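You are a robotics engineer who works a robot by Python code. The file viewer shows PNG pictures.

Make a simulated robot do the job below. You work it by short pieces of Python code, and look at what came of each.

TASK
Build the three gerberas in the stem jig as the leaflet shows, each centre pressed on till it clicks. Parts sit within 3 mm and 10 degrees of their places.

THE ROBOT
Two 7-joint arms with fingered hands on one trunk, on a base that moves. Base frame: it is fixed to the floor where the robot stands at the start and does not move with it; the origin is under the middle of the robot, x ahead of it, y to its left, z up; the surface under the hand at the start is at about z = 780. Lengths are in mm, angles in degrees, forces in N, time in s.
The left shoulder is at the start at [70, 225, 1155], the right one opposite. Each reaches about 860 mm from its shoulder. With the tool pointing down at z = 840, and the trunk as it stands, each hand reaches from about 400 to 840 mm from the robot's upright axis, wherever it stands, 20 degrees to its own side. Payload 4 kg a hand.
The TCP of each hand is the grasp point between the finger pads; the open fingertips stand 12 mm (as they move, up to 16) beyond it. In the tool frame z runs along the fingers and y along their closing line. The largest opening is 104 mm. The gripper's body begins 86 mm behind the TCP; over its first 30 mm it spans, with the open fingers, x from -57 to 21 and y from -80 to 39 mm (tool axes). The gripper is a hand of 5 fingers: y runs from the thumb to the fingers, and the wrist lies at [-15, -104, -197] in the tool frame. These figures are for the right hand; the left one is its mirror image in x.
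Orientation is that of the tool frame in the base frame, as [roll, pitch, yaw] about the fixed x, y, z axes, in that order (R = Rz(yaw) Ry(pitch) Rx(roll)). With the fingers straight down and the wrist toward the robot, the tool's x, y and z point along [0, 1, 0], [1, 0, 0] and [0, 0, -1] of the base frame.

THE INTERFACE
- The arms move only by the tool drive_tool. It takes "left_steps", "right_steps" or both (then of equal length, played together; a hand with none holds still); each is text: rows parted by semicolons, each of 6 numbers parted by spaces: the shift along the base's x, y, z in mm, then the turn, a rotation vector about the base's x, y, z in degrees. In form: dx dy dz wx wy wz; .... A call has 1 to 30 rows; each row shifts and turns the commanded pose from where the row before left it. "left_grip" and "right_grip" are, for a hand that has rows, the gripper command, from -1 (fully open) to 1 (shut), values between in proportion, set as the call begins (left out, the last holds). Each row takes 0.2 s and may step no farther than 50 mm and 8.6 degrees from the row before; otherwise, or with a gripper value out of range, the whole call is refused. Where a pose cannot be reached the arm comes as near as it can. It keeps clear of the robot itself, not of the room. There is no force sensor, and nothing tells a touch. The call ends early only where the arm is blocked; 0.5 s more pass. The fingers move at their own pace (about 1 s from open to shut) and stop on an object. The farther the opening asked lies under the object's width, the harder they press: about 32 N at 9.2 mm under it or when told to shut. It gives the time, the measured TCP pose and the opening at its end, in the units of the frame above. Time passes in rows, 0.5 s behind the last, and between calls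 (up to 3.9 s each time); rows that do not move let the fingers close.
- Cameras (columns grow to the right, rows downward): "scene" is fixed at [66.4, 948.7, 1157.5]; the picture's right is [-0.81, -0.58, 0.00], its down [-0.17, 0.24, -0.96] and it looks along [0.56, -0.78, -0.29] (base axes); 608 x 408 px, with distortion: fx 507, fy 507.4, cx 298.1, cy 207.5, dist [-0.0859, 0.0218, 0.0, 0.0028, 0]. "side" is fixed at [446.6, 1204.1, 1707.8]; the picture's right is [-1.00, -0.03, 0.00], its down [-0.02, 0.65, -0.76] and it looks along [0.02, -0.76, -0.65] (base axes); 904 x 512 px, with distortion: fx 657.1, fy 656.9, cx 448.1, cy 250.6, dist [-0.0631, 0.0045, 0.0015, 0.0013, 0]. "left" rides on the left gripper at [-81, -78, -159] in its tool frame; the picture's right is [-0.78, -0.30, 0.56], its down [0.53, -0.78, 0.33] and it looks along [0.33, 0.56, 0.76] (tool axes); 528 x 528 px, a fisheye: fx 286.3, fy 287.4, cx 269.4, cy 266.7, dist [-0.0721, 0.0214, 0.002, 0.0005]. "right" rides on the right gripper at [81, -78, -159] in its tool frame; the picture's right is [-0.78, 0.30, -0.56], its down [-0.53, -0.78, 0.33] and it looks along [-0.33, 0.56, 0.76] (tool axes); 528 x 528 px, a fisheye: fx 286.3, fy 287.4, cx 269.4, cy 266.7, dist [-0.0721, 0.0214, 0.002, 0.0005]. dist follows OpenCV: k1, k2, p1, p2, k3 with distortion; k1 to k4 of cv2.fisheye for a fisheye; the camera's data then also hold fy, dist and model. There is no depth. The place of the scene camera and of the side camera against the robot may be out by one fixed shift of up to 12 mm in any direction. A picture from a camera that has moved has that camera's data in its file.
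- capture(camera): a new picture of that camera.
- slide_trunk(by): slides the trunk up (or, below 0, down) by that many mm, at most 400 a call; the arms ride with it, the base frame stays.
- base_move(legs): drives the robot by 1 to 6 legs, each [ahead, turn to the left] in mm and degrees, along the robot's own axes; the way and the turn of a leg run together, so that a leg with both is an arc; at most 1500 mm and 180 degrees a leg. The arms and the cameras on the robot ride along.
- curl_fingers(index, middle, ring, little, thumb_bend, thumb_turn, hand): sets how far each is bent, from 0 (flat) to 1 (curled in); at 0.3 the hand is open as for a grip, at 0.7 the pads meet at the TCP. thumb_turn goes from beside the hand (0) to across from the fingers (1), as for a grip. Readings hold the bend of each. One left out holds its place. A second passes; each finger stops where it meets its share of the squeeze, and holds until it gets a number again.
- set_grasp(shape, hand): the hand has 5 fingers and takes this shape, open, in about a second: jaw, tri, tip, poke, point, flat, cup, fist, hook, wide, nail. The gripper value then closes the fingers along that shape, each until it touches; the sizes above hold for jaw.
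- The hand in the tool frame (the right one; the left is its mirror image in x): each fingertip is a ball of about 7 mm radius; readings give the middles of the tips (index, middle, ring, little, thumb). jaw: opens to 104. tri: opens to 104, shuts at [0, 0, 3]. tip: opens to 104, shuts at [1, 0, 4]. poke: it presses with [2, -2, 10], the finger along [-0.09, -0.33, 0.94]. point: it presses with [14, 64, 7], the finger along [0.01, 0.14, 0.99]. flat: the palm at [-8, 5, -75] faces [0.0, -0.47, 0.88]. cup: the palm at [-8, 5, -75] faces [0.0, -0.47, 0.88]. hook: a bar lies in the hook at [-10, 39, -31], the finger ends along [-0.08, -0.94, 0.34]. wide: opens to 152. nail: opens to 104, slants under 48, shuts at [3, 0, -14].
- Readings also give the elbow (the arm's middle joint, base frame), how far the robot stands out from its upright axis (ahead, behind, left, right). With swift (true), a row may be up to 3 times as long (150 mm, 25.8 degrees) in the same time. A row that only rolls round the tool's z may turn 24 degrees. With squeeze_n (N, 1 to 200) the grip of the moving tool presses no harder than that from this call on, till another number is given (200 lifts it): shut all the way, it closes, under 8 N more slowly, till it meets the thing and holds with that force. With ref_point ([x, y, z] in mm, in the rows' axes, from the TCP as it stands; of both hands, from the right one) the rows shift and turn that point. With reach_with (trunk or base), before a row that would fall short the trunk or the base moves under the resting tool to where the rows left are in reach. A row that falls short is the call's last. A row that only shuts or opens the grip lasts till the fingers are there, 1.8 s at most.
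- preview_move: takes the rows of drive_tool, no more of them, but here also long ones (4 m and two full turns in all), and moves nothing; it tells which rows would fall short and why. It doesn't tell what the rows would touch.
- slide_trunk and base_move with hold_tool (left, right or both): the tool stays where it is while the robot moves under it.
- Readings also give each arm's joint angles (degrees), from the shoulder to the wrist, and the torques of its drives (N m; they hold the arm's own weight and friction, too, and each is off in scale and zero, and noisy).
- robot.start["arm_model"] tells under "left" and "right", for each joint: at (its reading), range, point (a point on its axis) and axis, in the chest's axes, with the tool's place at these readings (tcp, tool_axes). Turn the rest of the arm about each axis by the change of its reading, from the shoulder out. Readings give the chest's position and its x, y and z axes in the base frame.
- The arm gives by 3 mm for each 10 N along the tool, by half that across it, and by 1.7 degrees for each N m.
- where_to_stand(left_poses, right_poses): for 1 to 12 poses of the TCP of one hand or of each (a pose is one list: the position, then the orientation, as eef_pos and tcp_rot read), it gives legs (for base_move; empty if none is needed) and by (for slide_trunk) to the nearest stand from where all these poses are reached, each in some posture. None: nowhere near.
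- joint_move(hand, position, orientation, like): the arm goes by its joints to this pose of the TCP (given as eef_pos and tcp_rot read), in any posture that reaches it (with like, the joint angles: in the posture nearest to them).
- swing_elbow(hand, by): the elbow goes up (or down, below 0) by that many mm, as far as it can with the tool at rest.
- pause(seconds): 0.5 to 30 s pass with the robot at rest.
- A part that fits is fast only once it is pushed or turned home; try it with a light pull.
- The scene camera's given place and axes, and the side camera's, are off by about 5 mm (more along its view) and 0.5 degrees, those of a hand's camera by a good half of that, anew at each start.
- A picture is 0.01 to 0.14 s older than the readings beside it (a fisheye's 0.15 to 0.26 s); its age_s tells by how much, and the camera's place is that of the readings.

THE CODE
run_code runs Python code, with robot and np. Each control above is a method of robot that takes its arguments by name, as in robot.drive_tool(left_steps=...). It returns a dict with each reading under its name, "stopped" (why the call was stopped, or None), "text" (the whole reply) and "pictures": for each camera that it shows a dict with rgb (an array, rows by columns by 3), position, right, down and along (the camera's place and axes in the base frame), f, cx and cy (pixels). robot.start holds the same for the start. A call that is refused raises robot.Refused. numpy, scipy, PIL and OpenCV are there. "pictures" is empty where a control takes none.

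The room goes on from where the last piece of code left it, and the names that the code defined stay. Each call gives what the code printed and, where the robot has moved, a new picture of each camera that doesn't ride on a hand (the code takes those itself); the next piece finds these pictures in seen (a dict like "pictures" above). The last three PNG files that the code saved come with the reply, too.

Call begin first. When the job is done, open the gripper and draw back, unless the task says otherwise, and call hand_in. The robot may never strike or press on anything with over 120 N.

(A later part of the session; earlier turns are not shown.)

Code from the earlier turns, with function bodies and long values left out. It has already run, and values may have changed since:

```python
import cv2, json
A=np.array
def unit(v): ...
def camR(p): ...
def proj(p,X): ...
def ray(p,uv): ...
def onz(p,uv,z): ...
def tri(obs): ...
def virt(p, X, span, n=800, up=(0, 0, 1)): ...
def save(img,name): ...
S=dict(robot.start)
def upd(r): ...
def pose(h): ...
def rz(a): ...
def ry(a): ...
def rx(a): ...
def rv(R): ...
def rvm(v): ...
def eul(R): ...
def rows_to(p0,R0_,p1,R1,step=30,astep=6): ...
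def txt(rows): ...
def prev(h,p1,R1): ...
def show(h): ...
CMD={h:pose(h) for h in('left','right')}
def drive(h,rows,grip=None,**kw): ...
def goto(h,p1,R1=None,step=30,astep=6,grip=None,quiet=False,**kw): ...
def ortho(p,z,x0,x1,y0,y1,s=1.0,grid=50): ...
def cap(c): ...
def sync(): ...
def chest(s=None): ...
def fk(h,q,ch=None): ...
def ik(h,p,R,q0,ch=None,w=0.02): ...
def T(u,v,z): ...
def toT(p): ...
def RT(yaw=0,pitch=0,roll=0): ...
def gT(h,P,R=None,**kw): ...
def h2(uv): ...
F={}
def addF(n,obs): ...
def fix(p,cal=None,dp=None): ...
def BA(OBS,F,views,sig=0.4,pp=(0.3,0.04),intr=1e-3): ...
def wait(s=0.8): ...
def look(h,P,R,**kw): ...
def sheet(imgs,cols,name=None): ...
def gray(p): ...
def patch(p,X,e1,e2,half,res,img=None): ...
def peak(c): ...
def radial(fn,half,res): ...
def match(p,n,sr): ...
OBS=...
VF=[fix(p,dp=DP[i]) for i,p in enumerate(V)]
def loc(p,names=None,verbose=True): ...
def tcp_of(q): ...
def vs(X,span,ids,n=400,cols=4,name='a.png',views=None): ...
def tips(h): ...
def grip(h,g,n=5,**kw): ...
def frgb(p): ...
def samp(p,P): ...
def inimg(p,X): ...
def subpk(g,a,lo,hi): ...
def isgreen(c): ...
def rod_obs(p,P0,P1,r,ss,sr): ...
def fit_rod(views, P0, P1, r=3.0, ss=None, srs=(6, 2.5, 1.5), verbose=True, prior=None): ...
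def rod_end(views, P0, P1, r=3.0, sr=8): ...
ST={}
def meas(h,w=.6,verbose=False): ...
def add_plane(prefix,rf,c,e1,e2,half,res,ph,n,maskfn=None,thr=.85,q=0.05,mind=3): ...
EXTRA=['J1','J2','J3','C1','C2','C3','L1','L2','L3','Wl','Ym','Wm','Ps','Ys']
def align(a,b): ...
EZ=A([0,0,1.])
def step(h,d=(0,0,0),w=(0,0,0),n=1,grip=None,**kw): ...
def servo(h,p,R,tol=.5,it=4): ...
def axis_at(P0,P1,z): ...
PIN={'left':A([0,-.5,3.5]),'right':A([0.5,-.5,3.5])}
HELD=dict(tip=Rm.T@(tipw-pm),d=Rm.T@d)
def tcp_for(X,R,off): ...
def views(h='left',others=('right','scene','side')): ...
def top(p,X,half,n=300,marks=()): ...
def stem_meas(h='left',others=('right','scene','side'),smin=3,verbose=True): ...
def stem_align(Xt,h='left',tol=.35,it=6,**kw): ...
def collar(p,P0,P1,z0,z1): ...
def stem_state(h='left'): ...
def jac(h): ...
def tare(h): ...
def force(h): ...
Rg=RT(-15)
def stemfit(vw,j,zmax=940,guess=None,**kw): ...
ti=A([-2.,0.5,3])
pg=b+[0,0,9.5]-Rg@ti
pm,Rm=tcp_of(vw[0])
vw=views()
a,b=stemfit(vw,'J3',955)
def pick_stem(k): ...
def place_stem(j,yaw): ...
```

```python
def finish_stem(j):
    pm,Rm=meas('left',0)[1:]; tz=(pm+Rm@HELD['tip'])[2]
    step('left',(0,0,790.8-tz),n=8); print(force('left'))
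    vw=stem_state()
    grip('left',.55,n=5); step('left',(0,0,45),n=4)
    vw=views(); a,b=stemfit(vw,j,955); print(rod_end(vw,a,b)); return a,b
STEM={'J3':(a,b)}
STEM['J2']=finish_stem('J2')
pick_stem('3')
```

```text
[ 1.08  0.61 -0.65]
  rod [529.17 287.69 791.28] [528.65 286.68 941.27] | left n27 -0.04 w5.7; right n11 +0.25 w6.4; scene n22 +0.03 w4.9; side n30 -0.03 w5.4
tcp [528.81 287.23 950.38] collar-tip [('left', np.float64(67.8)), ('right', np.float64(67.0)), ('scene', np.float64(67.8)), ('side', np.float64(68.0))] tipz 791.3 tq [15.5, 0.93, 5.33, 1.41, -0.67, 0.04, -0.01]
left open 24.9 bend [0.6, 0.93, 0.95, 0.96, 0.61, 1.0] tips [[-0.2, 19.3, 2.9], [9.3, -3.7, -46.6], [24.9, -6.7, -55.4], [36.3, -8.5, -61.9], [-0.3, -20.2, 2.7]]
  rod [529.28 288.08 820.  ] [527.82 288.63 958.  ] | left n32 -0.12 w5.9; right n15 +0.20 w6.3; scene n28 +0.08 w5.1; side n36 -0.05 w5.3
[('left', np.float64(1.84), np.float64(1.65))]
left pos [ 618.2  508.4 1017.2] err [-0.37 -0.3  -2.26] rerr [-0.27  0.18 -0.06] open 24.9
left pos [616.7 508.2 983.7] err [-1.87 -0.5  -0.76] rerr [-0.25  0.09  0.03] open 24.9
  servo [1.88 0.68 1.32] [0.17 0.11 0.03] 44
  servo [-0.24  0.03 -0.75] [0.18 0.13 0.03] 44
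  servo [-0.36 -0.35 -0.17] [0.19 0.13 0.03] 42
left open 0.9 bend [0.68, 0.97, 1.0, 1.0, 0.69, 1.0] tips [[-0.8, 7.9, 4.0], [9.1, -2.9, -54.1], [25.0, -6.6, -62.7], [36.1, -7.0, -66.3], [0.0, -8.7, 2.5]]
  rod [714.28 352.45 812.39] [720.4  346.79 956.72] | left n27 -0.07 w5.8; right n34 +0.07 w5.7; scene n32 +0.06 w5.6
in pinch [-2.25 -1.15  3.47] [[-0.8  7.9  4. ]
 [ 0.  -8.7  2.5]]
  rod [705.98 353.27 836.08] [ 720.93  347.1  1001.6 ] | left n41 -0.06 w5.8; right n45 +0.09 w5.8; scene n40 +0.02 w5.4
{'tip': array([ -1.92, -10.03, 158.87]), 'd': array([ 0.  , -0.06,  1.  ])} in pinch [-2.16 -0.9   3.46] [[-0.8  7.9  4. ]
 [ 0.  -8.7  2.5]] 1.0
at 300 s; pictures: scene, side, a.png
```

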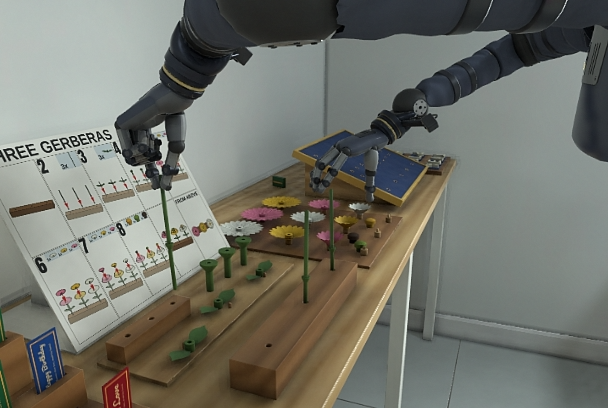

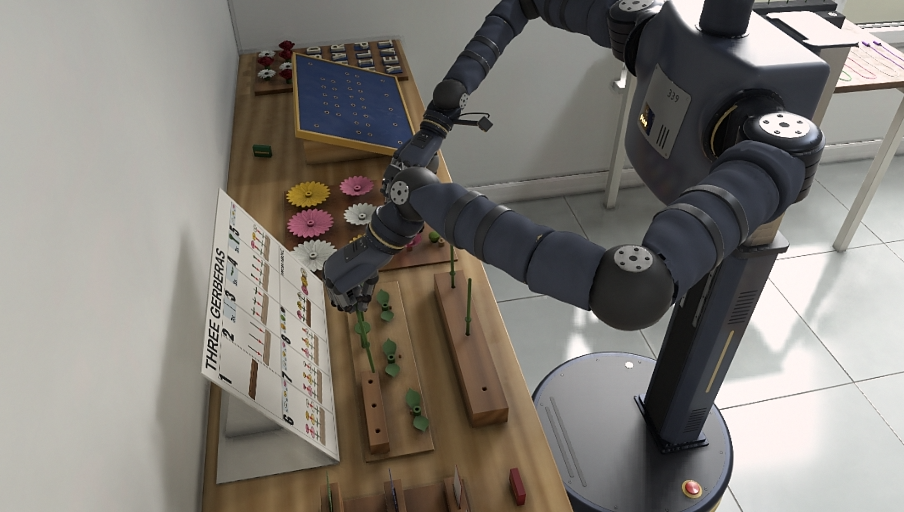

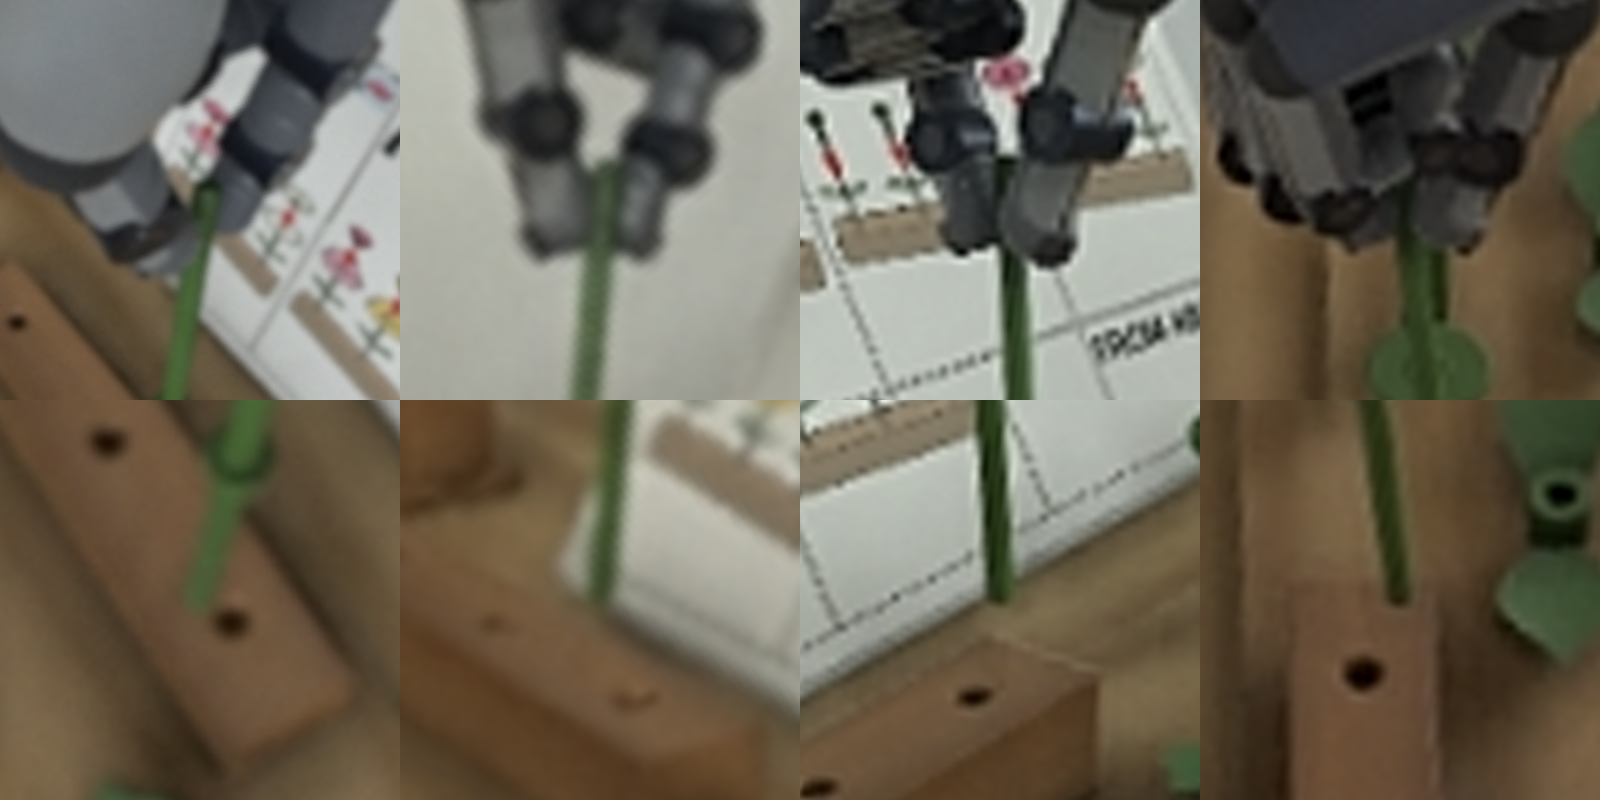

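```python
place_stem('J1',0)
```

```text
left pos [ 565.4  502.5 1017.2] err [-0.62 -0.16 -1.98] rerr [ 0.07 -0.33  0.  ] open 1.0
left pos [ 415.2  526.  1011.1] err [-1.76 -1.31 -2.83] rerr [ 0.07 -0.33  0.  ] open 1.0
left pos [414.7 526.  990.7] err [-2.26 -1.31 -2.23] rerr [ 0.04 -0.24  0.1 ] open 1.0
  rod [525.72 412.5  831.34] [526.27 411.13 981.34] | left n41 -0.03 w5.7; right n24 +0.47 w5.6; scene n40 +0.07 w5.3; side n35 +0.05 w5.5
  tip err [ 2.84 -0.18 -3.58] tilt [-0.52 -0.21  0.  ] open 1.0
  rod [528.88 412.87 828.74] [529.27 412.84 978.74] | left n40 -0.02 w5.9; right n29 +0.18 w5.9; scene n28 +0.01 w5.1; side n36 +0.12 w5.2
  tip err [-0.32 -0.55 -0.99] tilt [-0.01 -0.15  0.  ] open 1.0
  rod [528.81 412.88 828.79] [529.33 413.06 978.78] | left n44 -0.01 w5.8; right n29 +0.14 w5.8; scene n28 +0.02 w5.0; side n35 +0.10 w5.1
  tip err [-0.25 -0.56 -6.03] tilt [ 0.07 -0.2   0.  ] open 1.0
  rod [528.28 413.05 822.46] [528.53 412.19 972.46] | left n37 -0.01 w5.7; right n23 +0.23 w6.0; scene n34 +0.05 w5.2; side n32 +0.05 w5.1
  tip err [ 0.28 -0.73  0.3 ] tilt [-0.33 -0.1   0.  ] open 1.0
  rod [529.01 411.92 823.25] [529.07 411.57 973.25] | left n42 -0.02 w5.9; right n28 +0.21 w5.9; scene n38 +0.05 w5.3; side n36 +0.05 w5.3
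  tip err [-0.45  0.39 -0.5 ] tilt [-0.13 -0.02  0.  ] open 1.0
  rod [528.78 412.8  822.98] [528.96 412.71 972.98] | left n39 +0.02 w5.8; right n27 +0.19 w5.9; scene n37 -0.04 w5.0; side n33 +0.21 w5.1
  tip err [-0.22 -0.49 -0.23] tilt [-0.03 -0.07  0.  ] open 1.0
pinch [-2.36 -0.93  3.85]
[0.11 0.41 0.66]
  rod [528.78 412.82 814.1 ] [528.78 412.09 964.1 ] | left n35 -0.02 w5.7; right n28 +0.26 w6.0; scene n38 +0.01 w5.1; side n33 +0.08 w5.4
tcp [529.46 414.62 973.27] collar-tip [('left', np.float64(65.0)), ('right', np.float64(67.2)), ('scene', np.float64(68.0)), ('side', np.float64(69.0))] tipz 814.1 tq [11.92, 2.1, 5.16, 1.08, -0.65, 0.13, -0.01]
at 313 s; pictures: scene, side, a.png
```

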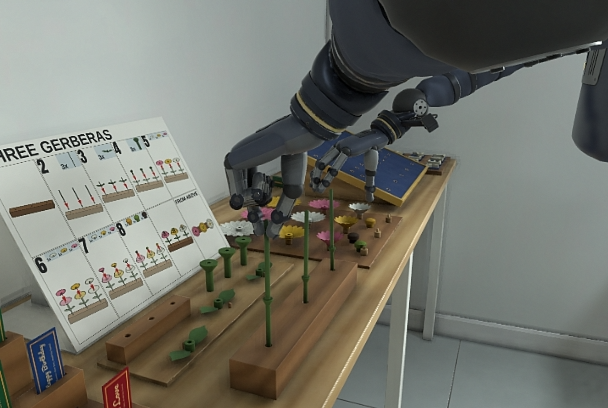

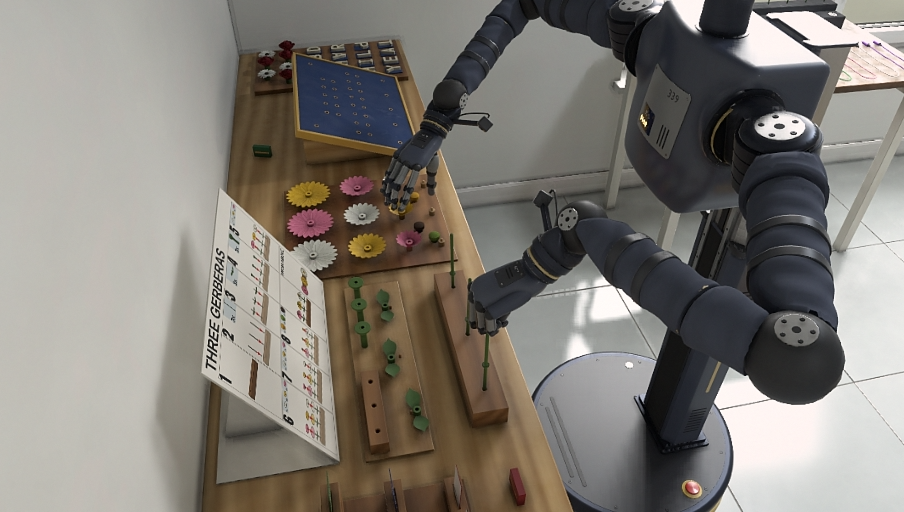

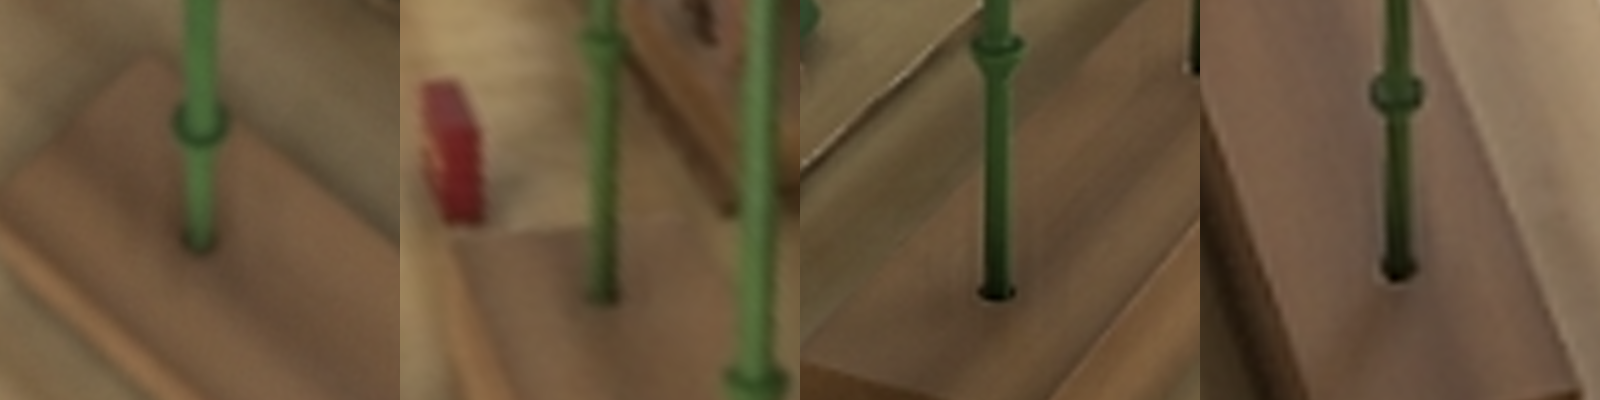

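```python
STEM['J1']=finish_stem('J1')
for j in('J2','J3'): STEM[j]=stemfit(vw:=views(),j,955)
EXTRA=[e for e in EXTRA if e[0]!='J']
ims=[]
for l in('L1','L2','L3'):
    c=sorted([(np.linalg.norm(p['position']-F[l])/ (unit(p['position']-F[l])[2])**3,i) for i,p in enumerate(VF) if (l,i) in {(o[0],o[1]) for o in OBS}])[:2]
    for _,i in c:
        im=top(VF[i],F[l],50,500,(3.5,7)); cv2.line(im,(0,250),(500,250),(255,255,0),1); ims.append(im)
_=sheet([ims[i] for i in(0,2,4,1,3,5)],3,'a.png')
def ruler(p,X,span,n=500,zs=(),rs=()):
    q=virt(p,X,span,n); im=np.clip(q['rgb']*1.4,0,255).astype(np.uint8)
    for z,r in zip(zs,rs):
        th=np.linspace(0,2*np.pi,60); P=np.c_[X[0]+r*np.cos(th),X[1]+r*np.sin(th),np.full(60,z)]
        cv2.polylines(im,[(proj(q,P)*16).round().astype(np.int32)],True,(255,255,0),1,cv2.LINE_AA,4)
    return im
_=sheet([ruler(VF[0],F[l]-[0,0,5],60,500,(798.3,786),(7,7)) for l in('L1','L2','L3')]+[ruler(VF[0],F[l]-[0,0,25],80,500,(836.1,833,820,786),(15,15,5.5,5.5)) for l in('C1','C2','C3')],3,'b.png')
```

```text
[ 1.93 -0.08 -0.38]
  rod [528.87 412.93 791.36] [528.99 412.04 941.36] | left n28 -0.00 w5.8; right n15 +0.35 w6.5; scene n25 +0.01 w5.3; side n29 +0.06 w5.3
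tcp [529.69 414.52 950.53] collar-tip [('left', np.float64(66.5)), ('right', np.float64(67.0)), ('scene', np.float64(68.0)), ('side', np.float64(69.0))] tipz 791.4 tq [11.94, 2.57, 5.04, 1.73, -0.67, 0.13, -0.02]
left open 22.0 bend [0.6, 0.93, 0.95, 0.96, 0.61, 1.0] tips [[0.1, 18.7, 3.7], [7.6, -4.6, -48.1], [24.1, -6.9, -55.9], [35.7, -8.1, -62.3], [-0.4, -20.2, 2.9]]
  rod [529.24 412.77 820.  ] [529.24 412.66 958.  ] | left n36 -0.04 w5.8; right n28 +0.30 w6.3; scene n30 +0.04 w5.1; side n38 +0.03 w5.3
[('left', np.float64(2.09), np.float64(1.6)), ('right', np.float64(0.2), np.float64(0.16)), ('scene', np.float64(0.92), np.float64(0.37)), ('side', np.float64(3.16), np.float64(1.11))]
  rod [529.33 287.88 820.  ] [527.88 287.38 958.  ] | left n11 +0.05 w6.1; right n15 +0.01 w6.4; scene n28 -0.02 w5.2; side n7 +0.11 w5.7
  rod [530.1  162.81 820.  ] [533.8  166.06 958.  ] | left n9 -0.00 w4.9; right n12 +0.03 w6.1; scene n20 +0.03 w5.5; side n17 +0.11 w5.3
at 321 s; pictures: scene, side, a.png, b.png
```

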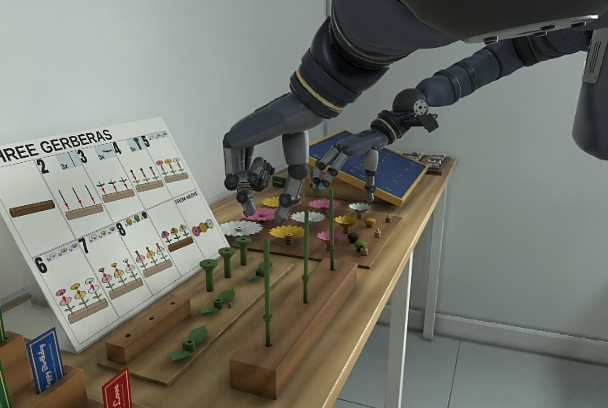

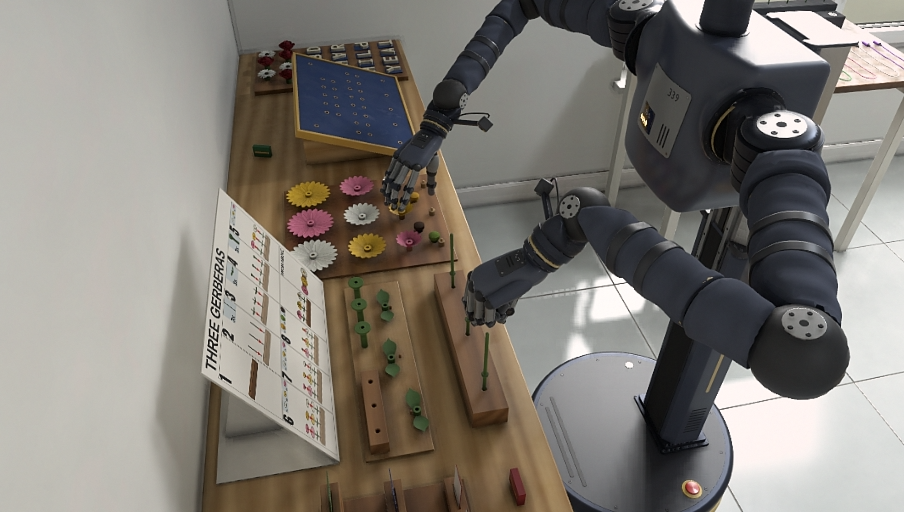

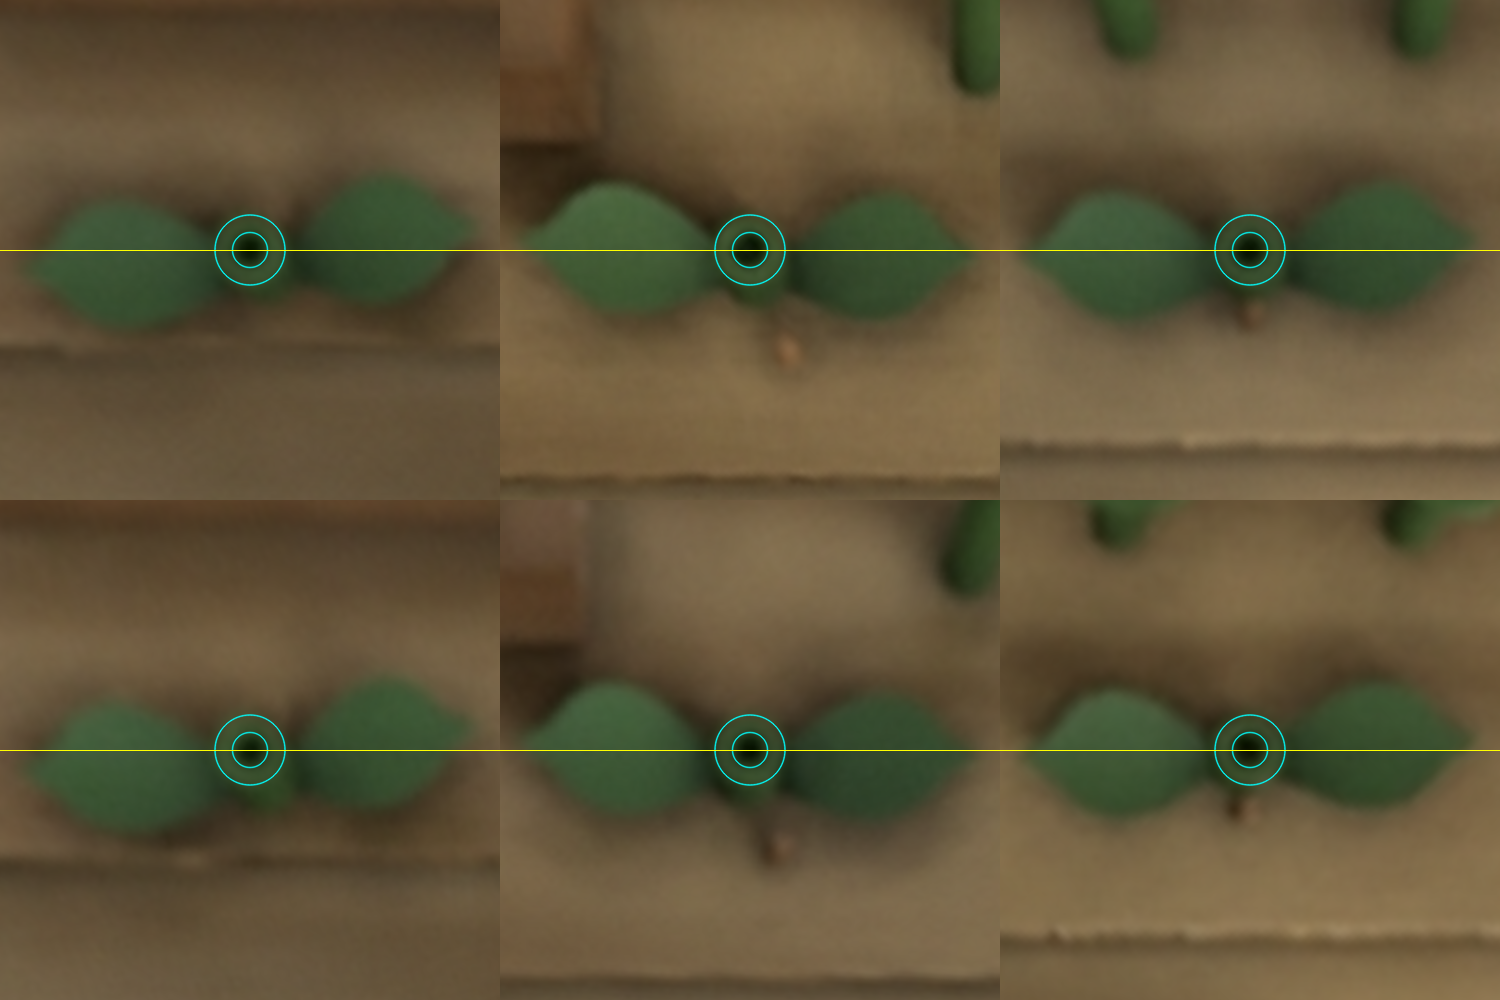

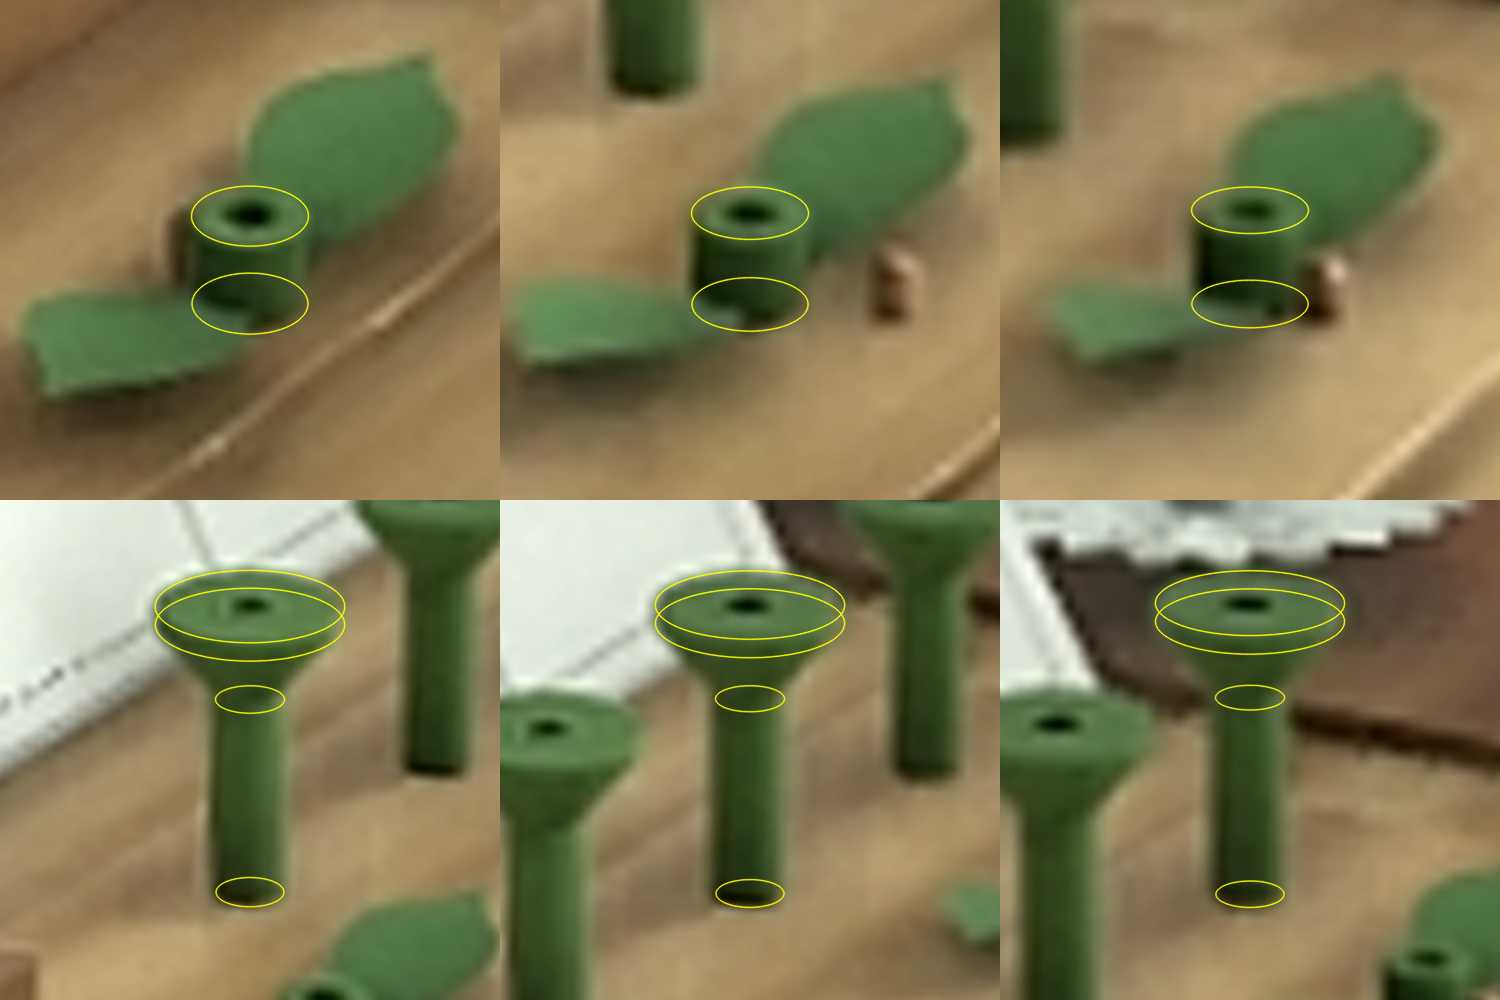

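```python
gT('left',(500,480,1040),RT(0)); gT('left',(470,560,1010),RT(0))
HV=[]
for R in [RT(0),RT(25),RT(50),RT(-25),RT(-50),RT(-75),RT(-50,0,0)@ry(30),RT(-25)@ry(30),RT(-25,-25)]:
    gT('left',(470,560,1010),R); wait(.6)
    q=loc(cap('left'),verbose=False); pm,Rm=tcp_of(q)
    HV.append((pm,Rm,fix(cap('scene')),fix(cap('side')),loc(cap('right'),verbose=False)))
gT('left',(470,560,1040),RT(-25))
_=sheet([virt(x[2],x[0]+[0,0,70],260,400) for x in HV],5,'a.png')
```

```text
left [ 498.57  480.54 1038.4 ] err [-1.43  0.54 -1.6 ] q [ 86.  82. -86. 140.  57. -72.  64.] elb [ 216.  748. 1234.] open 22.0 zc 1236.7
left [ 468.06  560.25 1008.5 ] err [-1.94  0.25 -1.5 ] q [ 80. 100. -87. 138.  59. -57.  49.] elb [ 111.  754. 1240.] open 22.0 zc 1231.7
left [ 468.33  559.67 1008.3 ] err [-1.67 -0.33 -1.7 ] q [ 80. 100. -87. 138.  59. -57.  49.] elb [ 112.  756. 1238.] open 22.0 zc 1231.7
left [ 468.08  560.76 1007.7 ] err [-1.92  0.76 -2.3 ] q [ 79.  92. -86. 142.  48. -78.  82.] elb [ 158.  757. 1231.] open 22.0 zc 1231.3
left [ 468.66  561.03 1008.7 ] err [-1.34  1.03 -1.3 ] q [ 82.  81. -90. 140.  48. -99. 108.] elb [ 215.  747. 1227.] open 22.0 zc 1236.3
left [ 468.66  561.03 1008.6 ] err [-1.34  1.03 -1.4 ] q [ 77. 101. -84. 130.  84. -47.   7.] elb [ 100.  752. 1240.] open 22.0 zc 1228.9
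left [ 468.35  560.59 1009.1 ] err [-1.65  0.59 -0.9 ] q [ 78.  98. -83. 121. 108. -52. -34.] elb [ 122.  757. 1235.] open 22.0 zc 1228.9
left [ 468.57  561.05 1008.2 ] err [-1.43  1.05 -1.8 ] q [ 78.  91. -82. 111. 121. -66. -63.] elb [ 162.  755. 1229.] open 22.0 zc 1228.9
left [ 467.22  559.32 1008.8 ] err [-2.78 -0.68 -1.2 ] q [ 75. 106. -87. 141.  60. -38. -10.] elb [  79.  748. 1244.] open 22.0 zc 1225.9
left [ 470.37  560.   1007.  ] err [ 0.37 -0.   -3.  ] q [ 77. 103. -89. 144.  46. -47.  10.] elb [  96.  751. 1238.] open 22.0 zc 1225.8
left [ 469.7   561.08 1008.2 ] err [-0.3   1.08 -1.8 ] q [ 101.  117. -119.  127.  135.  -21.  -72.] elb [  16.  728. 1189.] open 22.0 zc 1224.6
left [ 470.07  560.48 1038.  ] err [ 0.07  0.48 -2.  ] q [ 74. 105. -79. 127. 104. -41. -21.] elb [  83.  748. 1256.] open 22.0 zc 1230.7
at 343 s; pictures: scene, side, a.png
```

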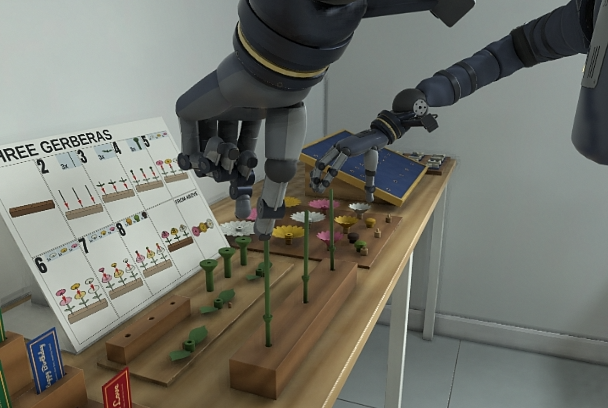

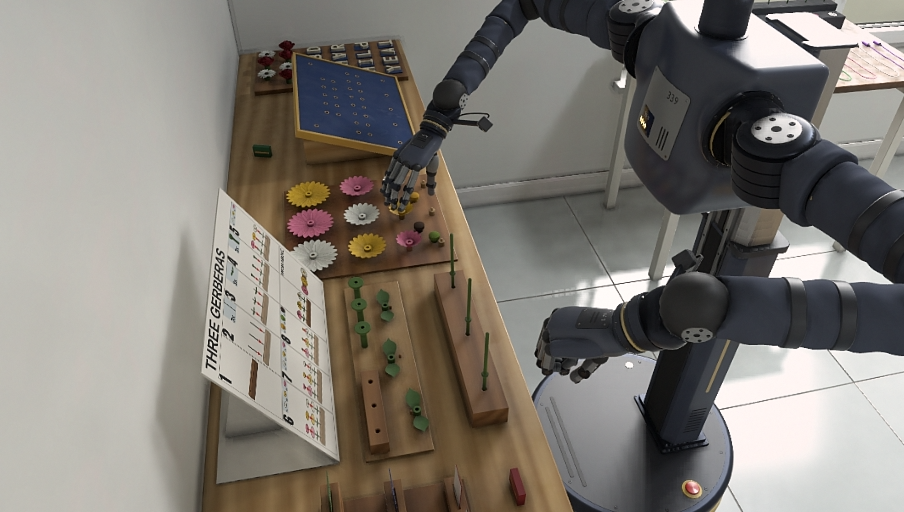

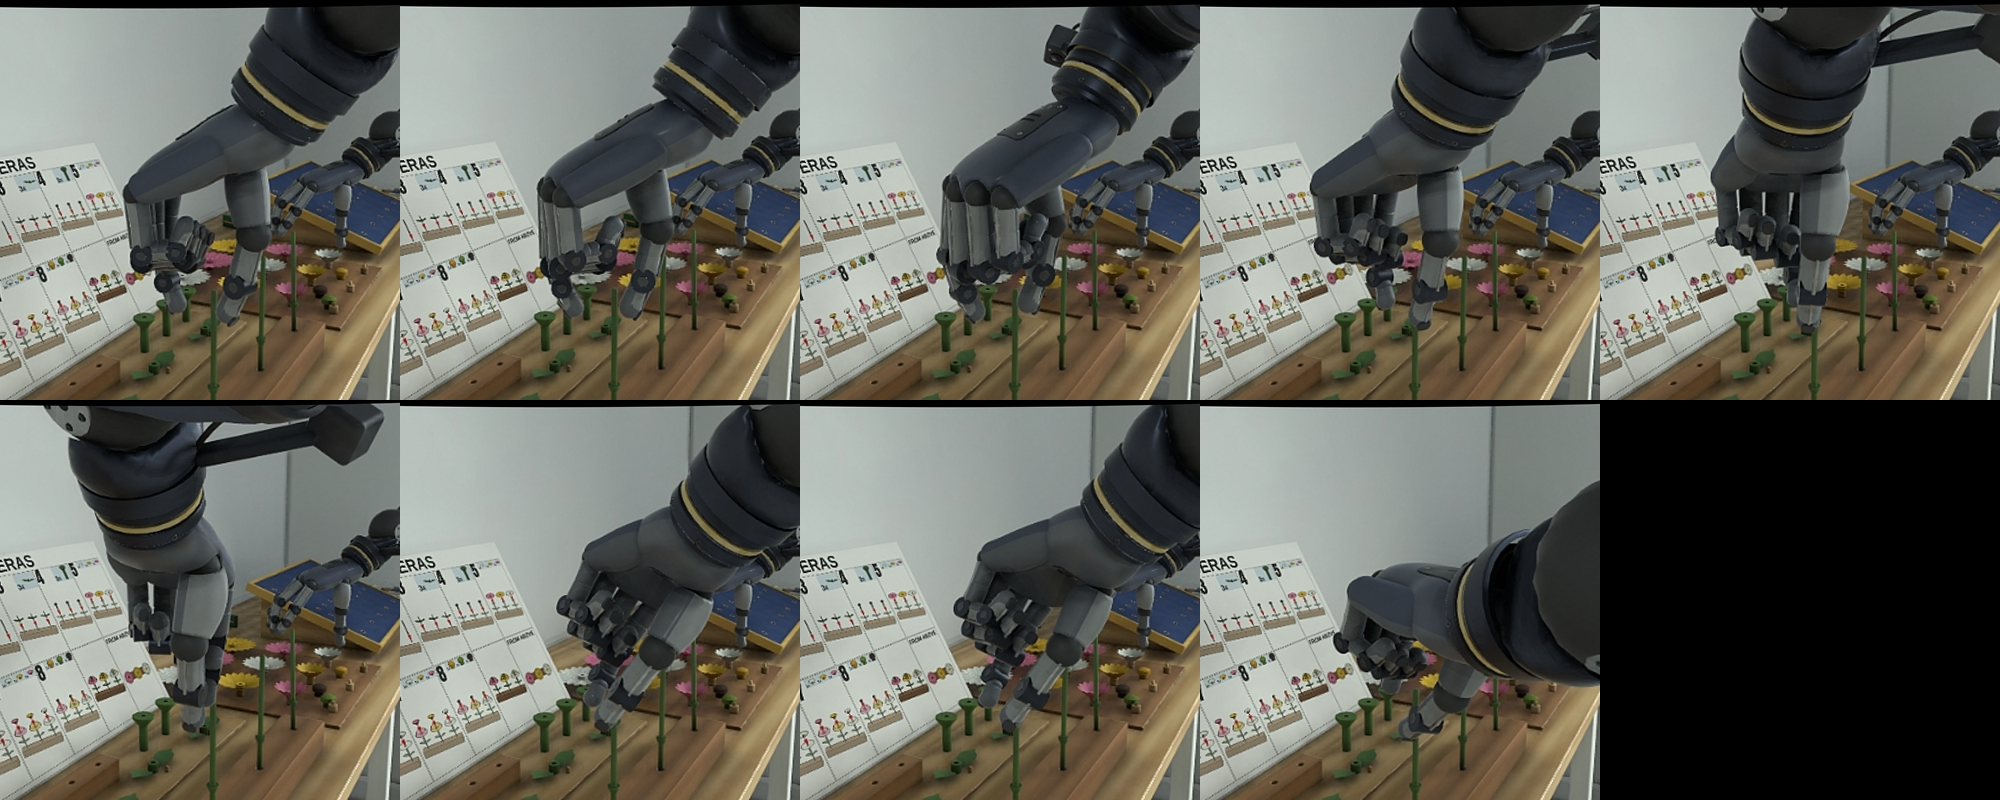

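```python
def hand_caps(h,shape='tip',op=23):
    o=op/2+7.5; C=[]
    def chain(name,pts,rs):
        for i in range(len(pts)-1): C.append((name+str(i),A(pts[i],float),A(pts[i+1],float),rs[i],rs[i+1]))
    def fing(name,mx,x,dz=0):
        chain(name,[(mx,33,-79),(mx*.45+x*.55,min(33+(o-19)*.7+3,70),-39+dz),(mx*.2+x*.8,o+7.5,-14+dz),(x,o,3.7+dz)],[10,9,8.5,7])
    fing('idx',-15,0 if shape=='tip' else -9.3)
    if shape=='tip': chain('mid',[(5,33,-80),(7,33,-36),(8,8,-30),(8.4,-4,-47)],[10,9,8.5,7])
    else: fing('mid',5,9.3)
    chain('rng',[(26,32,-79),(25,30,-37),(25,6,-37),(24.7,-7,-55)],[10,9,8.5,7])
    chain('lit',[(46,29,-77),(42,26,-43),(39,5,-45),(36,-8,-62)],[10,8.5,8,7])
    chain('thb',[(-3,-36,-88),(-2,-38-(o-19)*.4,-50),(0,-o-8,-16),(0,-o,3)],[16,13,10,7])
    for mx in(-14,5,26,46): chain('palm',[(mx,30,-82),(mx*.8+3,-10,-102),(mx*.5+8,-48,-122)],[11,17,19])
    chain('wrist',[(15,-66,-146),(15,-104,-197)],[36,44])
    chain('cam',[(0,-90,-180),(-75,-88,-172),(-87,-86,-169)],[9,9,24])
    if h=='right': C=[(n,a*[-1,1,1],b*[-1,1,1],r0,r1) for n,a,b,r0,r1 in C]
    return C
def spheres(C,ds=5):
    P=[];Rr=[];N=[]
    for n,a,b,r0,r1 in C:
        k=int(np.ceil(np.linalg.norm(b-a)/max(ds,min(r0,r1)/3)))+1
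        for t in np.linspace(0,1,k): P.append(a+(b-a)*t); Rr.append(r0+(r1-r0)*t); N.append(n)
    return A(P),A(Rr),N
def draw_sph(q,P,Rr):
    m=np.zeros(q['rgb'].shape[:2],np.uint8); uv=proj(q,P); d=(P-q['position'])@q['along']
    for (u,v),r,z in zip(uv,Rr,d): cv2.circle(m,(int(u),int(v)),int(r*q['f']/z),1,-1)
    im=np.clip(q['rgb']*1.3,0,255).astype(np.uint8); cs,_=cv2.findContours(m,cv2.RETR_LIST,cv2.CHAIN_APPROX_NONE); cv2.drawContours(im,cs,-1,(255,0,0),1); return im
P,Rr,N=spheres(hand_caps('left'))
_=sheet([draw_sph(virt(x[2],x[0]+[0,0,60],220,550),x[0]+P@x[1].T,Rr) for x in [HV[i] for i in(0,1,2,4,5,6)]],3,'a.png')
```

```text
at 343 s; pictures: a.png
```

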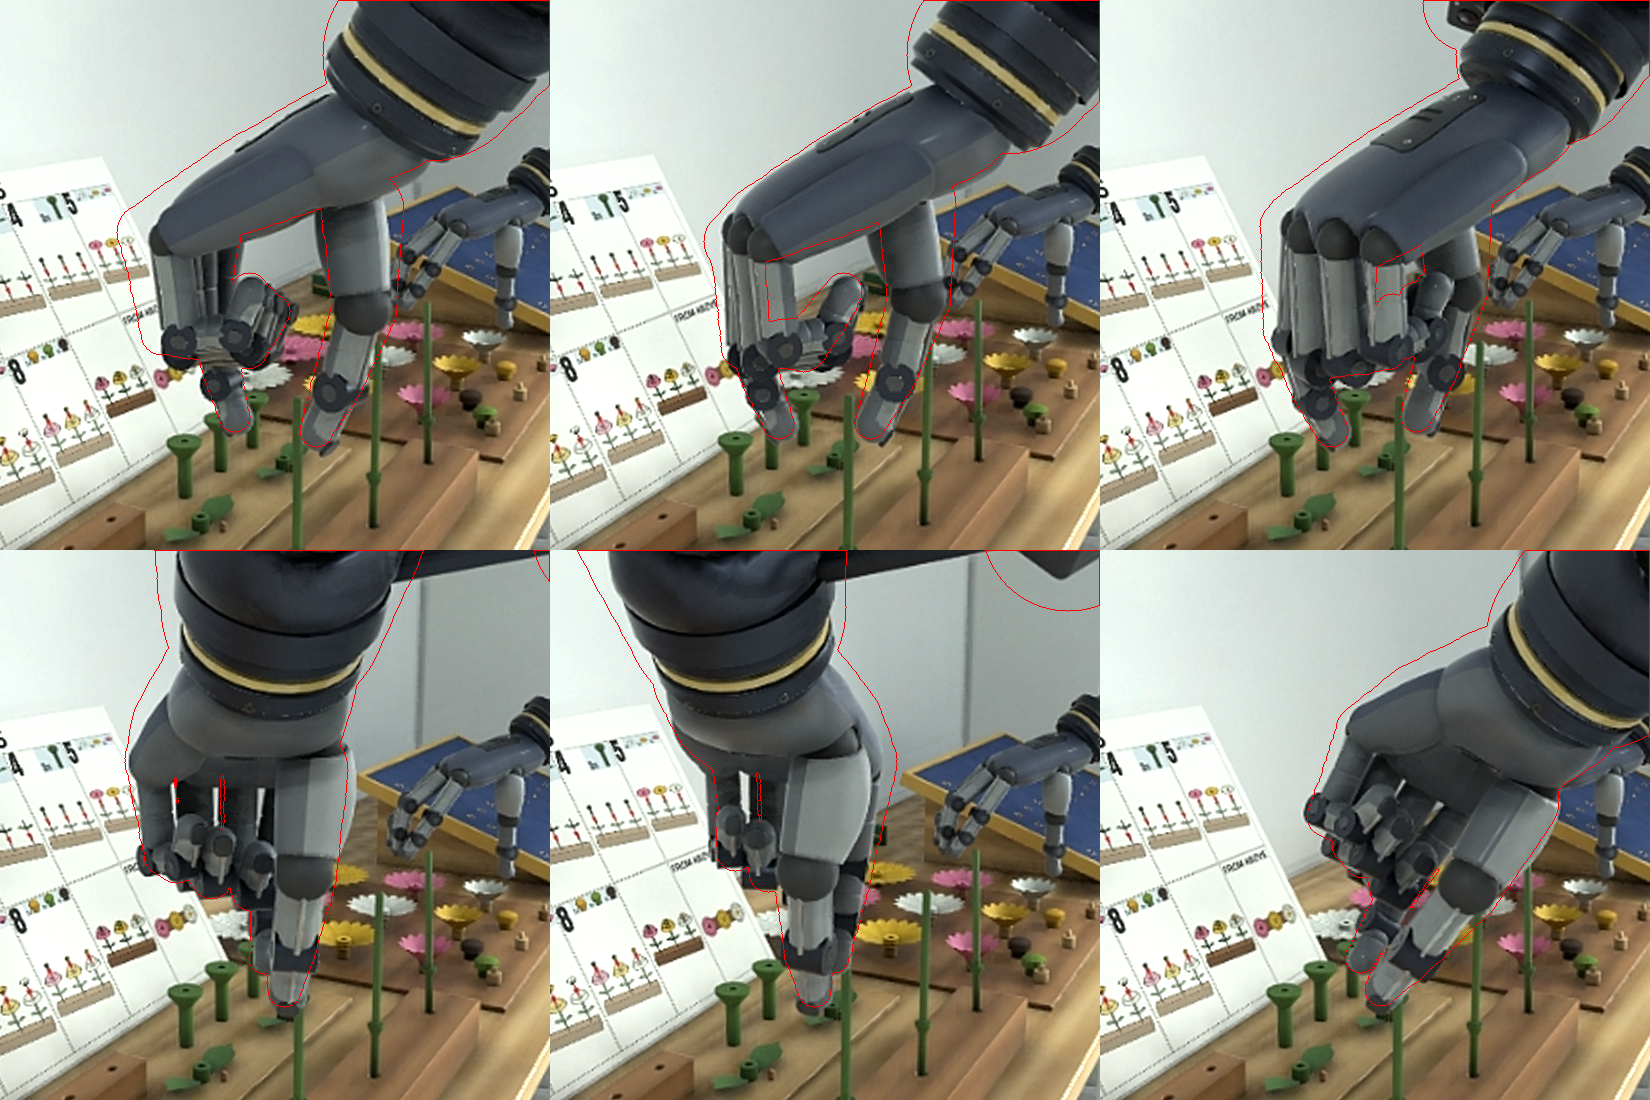

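```python
def hand_caps(h,shape='tip',op=23):
    o=op/2+7.5; C=[]
    def chain(name,pts,rs):
        for i in range(len(pts)-1): C.append((name+str(i),A(pts[i],float),A(pts[i+1],float),rs[i],rs[i+1]))
    def fing(name,mx,x,dz=0):
        chain(name,[(mx,29,-79),(mx*.45+x*.55,34+(o-19)*.7,-39+dz),(mx*.2+x*.8,o+7.5,-14+dz),(x,o,3.7+dz)],[10,9,8.5,7])
    fing('idx',-15,0 if shape=='tip' else -9.3)
    if shape=='tip': chain('mid',[(5,29,-80),(7,29,-35),(8,5,-30),(8.4,-4,-47)],[10,9,8.5,7])
    else: fing('mid',5,9.3)
    chain('rng',[(26,25,-79),(25,24,-37),(25,1,-37),(24.7,-7,-55)],[10,9,8.5,7])
    chain('lit',[(46,18,-77),(43,17,-42),(39,-2,-44),(36,-8,-62)],[10,8.5,8,7])
    chain('thb',[(-3,-35,-88),(-2,-38-(o-19)*.4,-50),(0,-o-8,-16),(0,-o,3)],[16,13,10,7])
    for mx,my in((-14,26),(5,26),(26,22),(46,15)): chain('palm',[(mx,my,-82),(mx*.8+3,-10,-100),(mx*.5+8,-48,-122)],[11,17,19])
    chain('wrist',[(15,-66,-146),(15,-104,-197)],[36,44])
    chain('cam',[(0,-90,-180),(-75,-88,-172),(-87,-86,-169)],[9,9,24])
    if h=='right': C=[(n,a*[-1,1,1],b*[-1,1,1],r0,r1) for n,a,b,r0,r1 in C]
    return C
def sd_box(P,lo,hi):
    c=(A(lo)+A(hi))/2; d=np.abs(P-c)-(A(hi)-A(lo))/2
    return np.linalg.norm(np.maximum(d,0),axis=1)+np.minimum(d.max(1),0)
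def sd_cyl(P,u,v,r,z0,z1):
    d=np.c_[np.hypot(P[:,0]-u,P[:,1]-v)-r,np.abs(P[:,2]-(z0+z1)/2)-(z1-z0)/2]
    return np.linalg.norm(np.maximum(d,0),axis=1)+np.minimum(d.max(1),0)
ENV={'table':('b',(448,-900,700),(950,1500,786.3)),'rack':('b',(700,326,786),(730,479,812.5)),'jig':('b',(497,116,780),(559,458,820)),
 'cards':('b',(545,535,780),(800,900,935)),'blue':('b',(520,-800,780),(860,-318,912)),'wall':('b',(945,-900,0),(1100,1500,2500))}
for i in range(12): ENV[f'leaflet{i}']=('b',(778+i*12.7,52,778+i*22.2),(950,482,778+(i+1)*22.2))
for k in'123':
    u,v,z=toT(F['C'+k]); ENV['C'+k]=('c',u,v,15,826,836.2); ENV['C'+k+'t']=('c',u,v,7,786,826)
    u,v,z=toT(F['J'+k]); ENV['stem'+k]=('c',u+.8,v+.5,3,820,959)
ENV['pin1']=('c',654.3,413,2,786,794.5);ENV['pin2']=('c',654.5,288,2,786,794.5);ENV['pin3']=('c',654.7,163,2,786,794.5)
def clear_pts(PT,Rr,N,skip=(),extra=None,nbest=3):
    out=[]
    for k,e in {**ENV,**(extra or {})}.items():
        if k in skip: continue
        d=(sd_box(PT,*e[1:]) if e[0]=='b' else sd_cyl(PT,*e[1:]))-Rr; i=d.argmin(); out.append((round(float(d[i]),1),k,N[i]))
    return sorted(out)[:nbest]
_SP={}
def hand_sph(h,shape,op):
    k=(h,shape,round(op))
    if k not in _SP: _SP[k]=spheres(hand_caps(h,shape,op))
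    return _SP[k]
def clear(h,p,R,shape='tip',op=23,skip=(),nofing=False,**kw):
    P,Rr,N=hand_sph(h,shape,op)
    if nofing:
        m=A([n not in('idx2','thb2') and (shape=='tip' or n!='mid2') for n in N]); P,Rr,N=P[m],Rr[m],list(A(N)[m])
    return clear_pts(toT(p+P@R.T),Rr,N,skip,**kw)
def RG(h,yaw,tilt): # tilt about the closing line, the hand leaning to its little finger's side
    return RT(yaw)@ry(-tilt if h=='left' else tilt)
print((RG('left',0,25).T@EZ),(RG('right',0,25).T@EZ))
PIN['right']=A([.8,-1,3.5]); PIN['left']=A([-.6,-1,3.5])
for k in'123':
    for h in('left','right'):
        for yaw in(-60,-45,-30,0,30,45,60):
            R=RG(h,yaw,24); G=F['L'+k]*[1,1,0]+[0,0,795.5]; c=clear(h,G-R@PIN[h],R,op=22,skip=('table',),nbest=2)
            G2=F['J'+k]*[1,1,0]+[0,0,868]; c2=clear(h,G2-R@PIN[h],R,op=22,nofing=True,nbest=2)
            if c[0][0]>-1: print(k,h,yaw,c,c2)
```

```text
[-0.42  0.   -0.91] [ 0.42  0.   -0.91]
1 right 30 [(3.4, 'pin1', 'idx2'), (4.9, 'rack', 'lit0')] [(10.8, 'stem1', np.str_('mid1')), (11.6, 'stem2', np.str_('palm1'))]
2 left -60 [(2.7, 'rack', 'lit1'), (3.5, 'C1', 'idx0')] [(9.9, 'stem2', np.str_('mid1')), (21.4, 'stem1', np.str_('wrist0'))]
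2 right -60 [(0.5, 'stem2', 'wrist0'), (13.1, 'pin2', 'thb2')] [(11.9, 'stem2', np.str_('mid1')), (55.5, 'jig', np.str_('thb1'))]
at 343 s; pictures: none, as the robot has not moved
```

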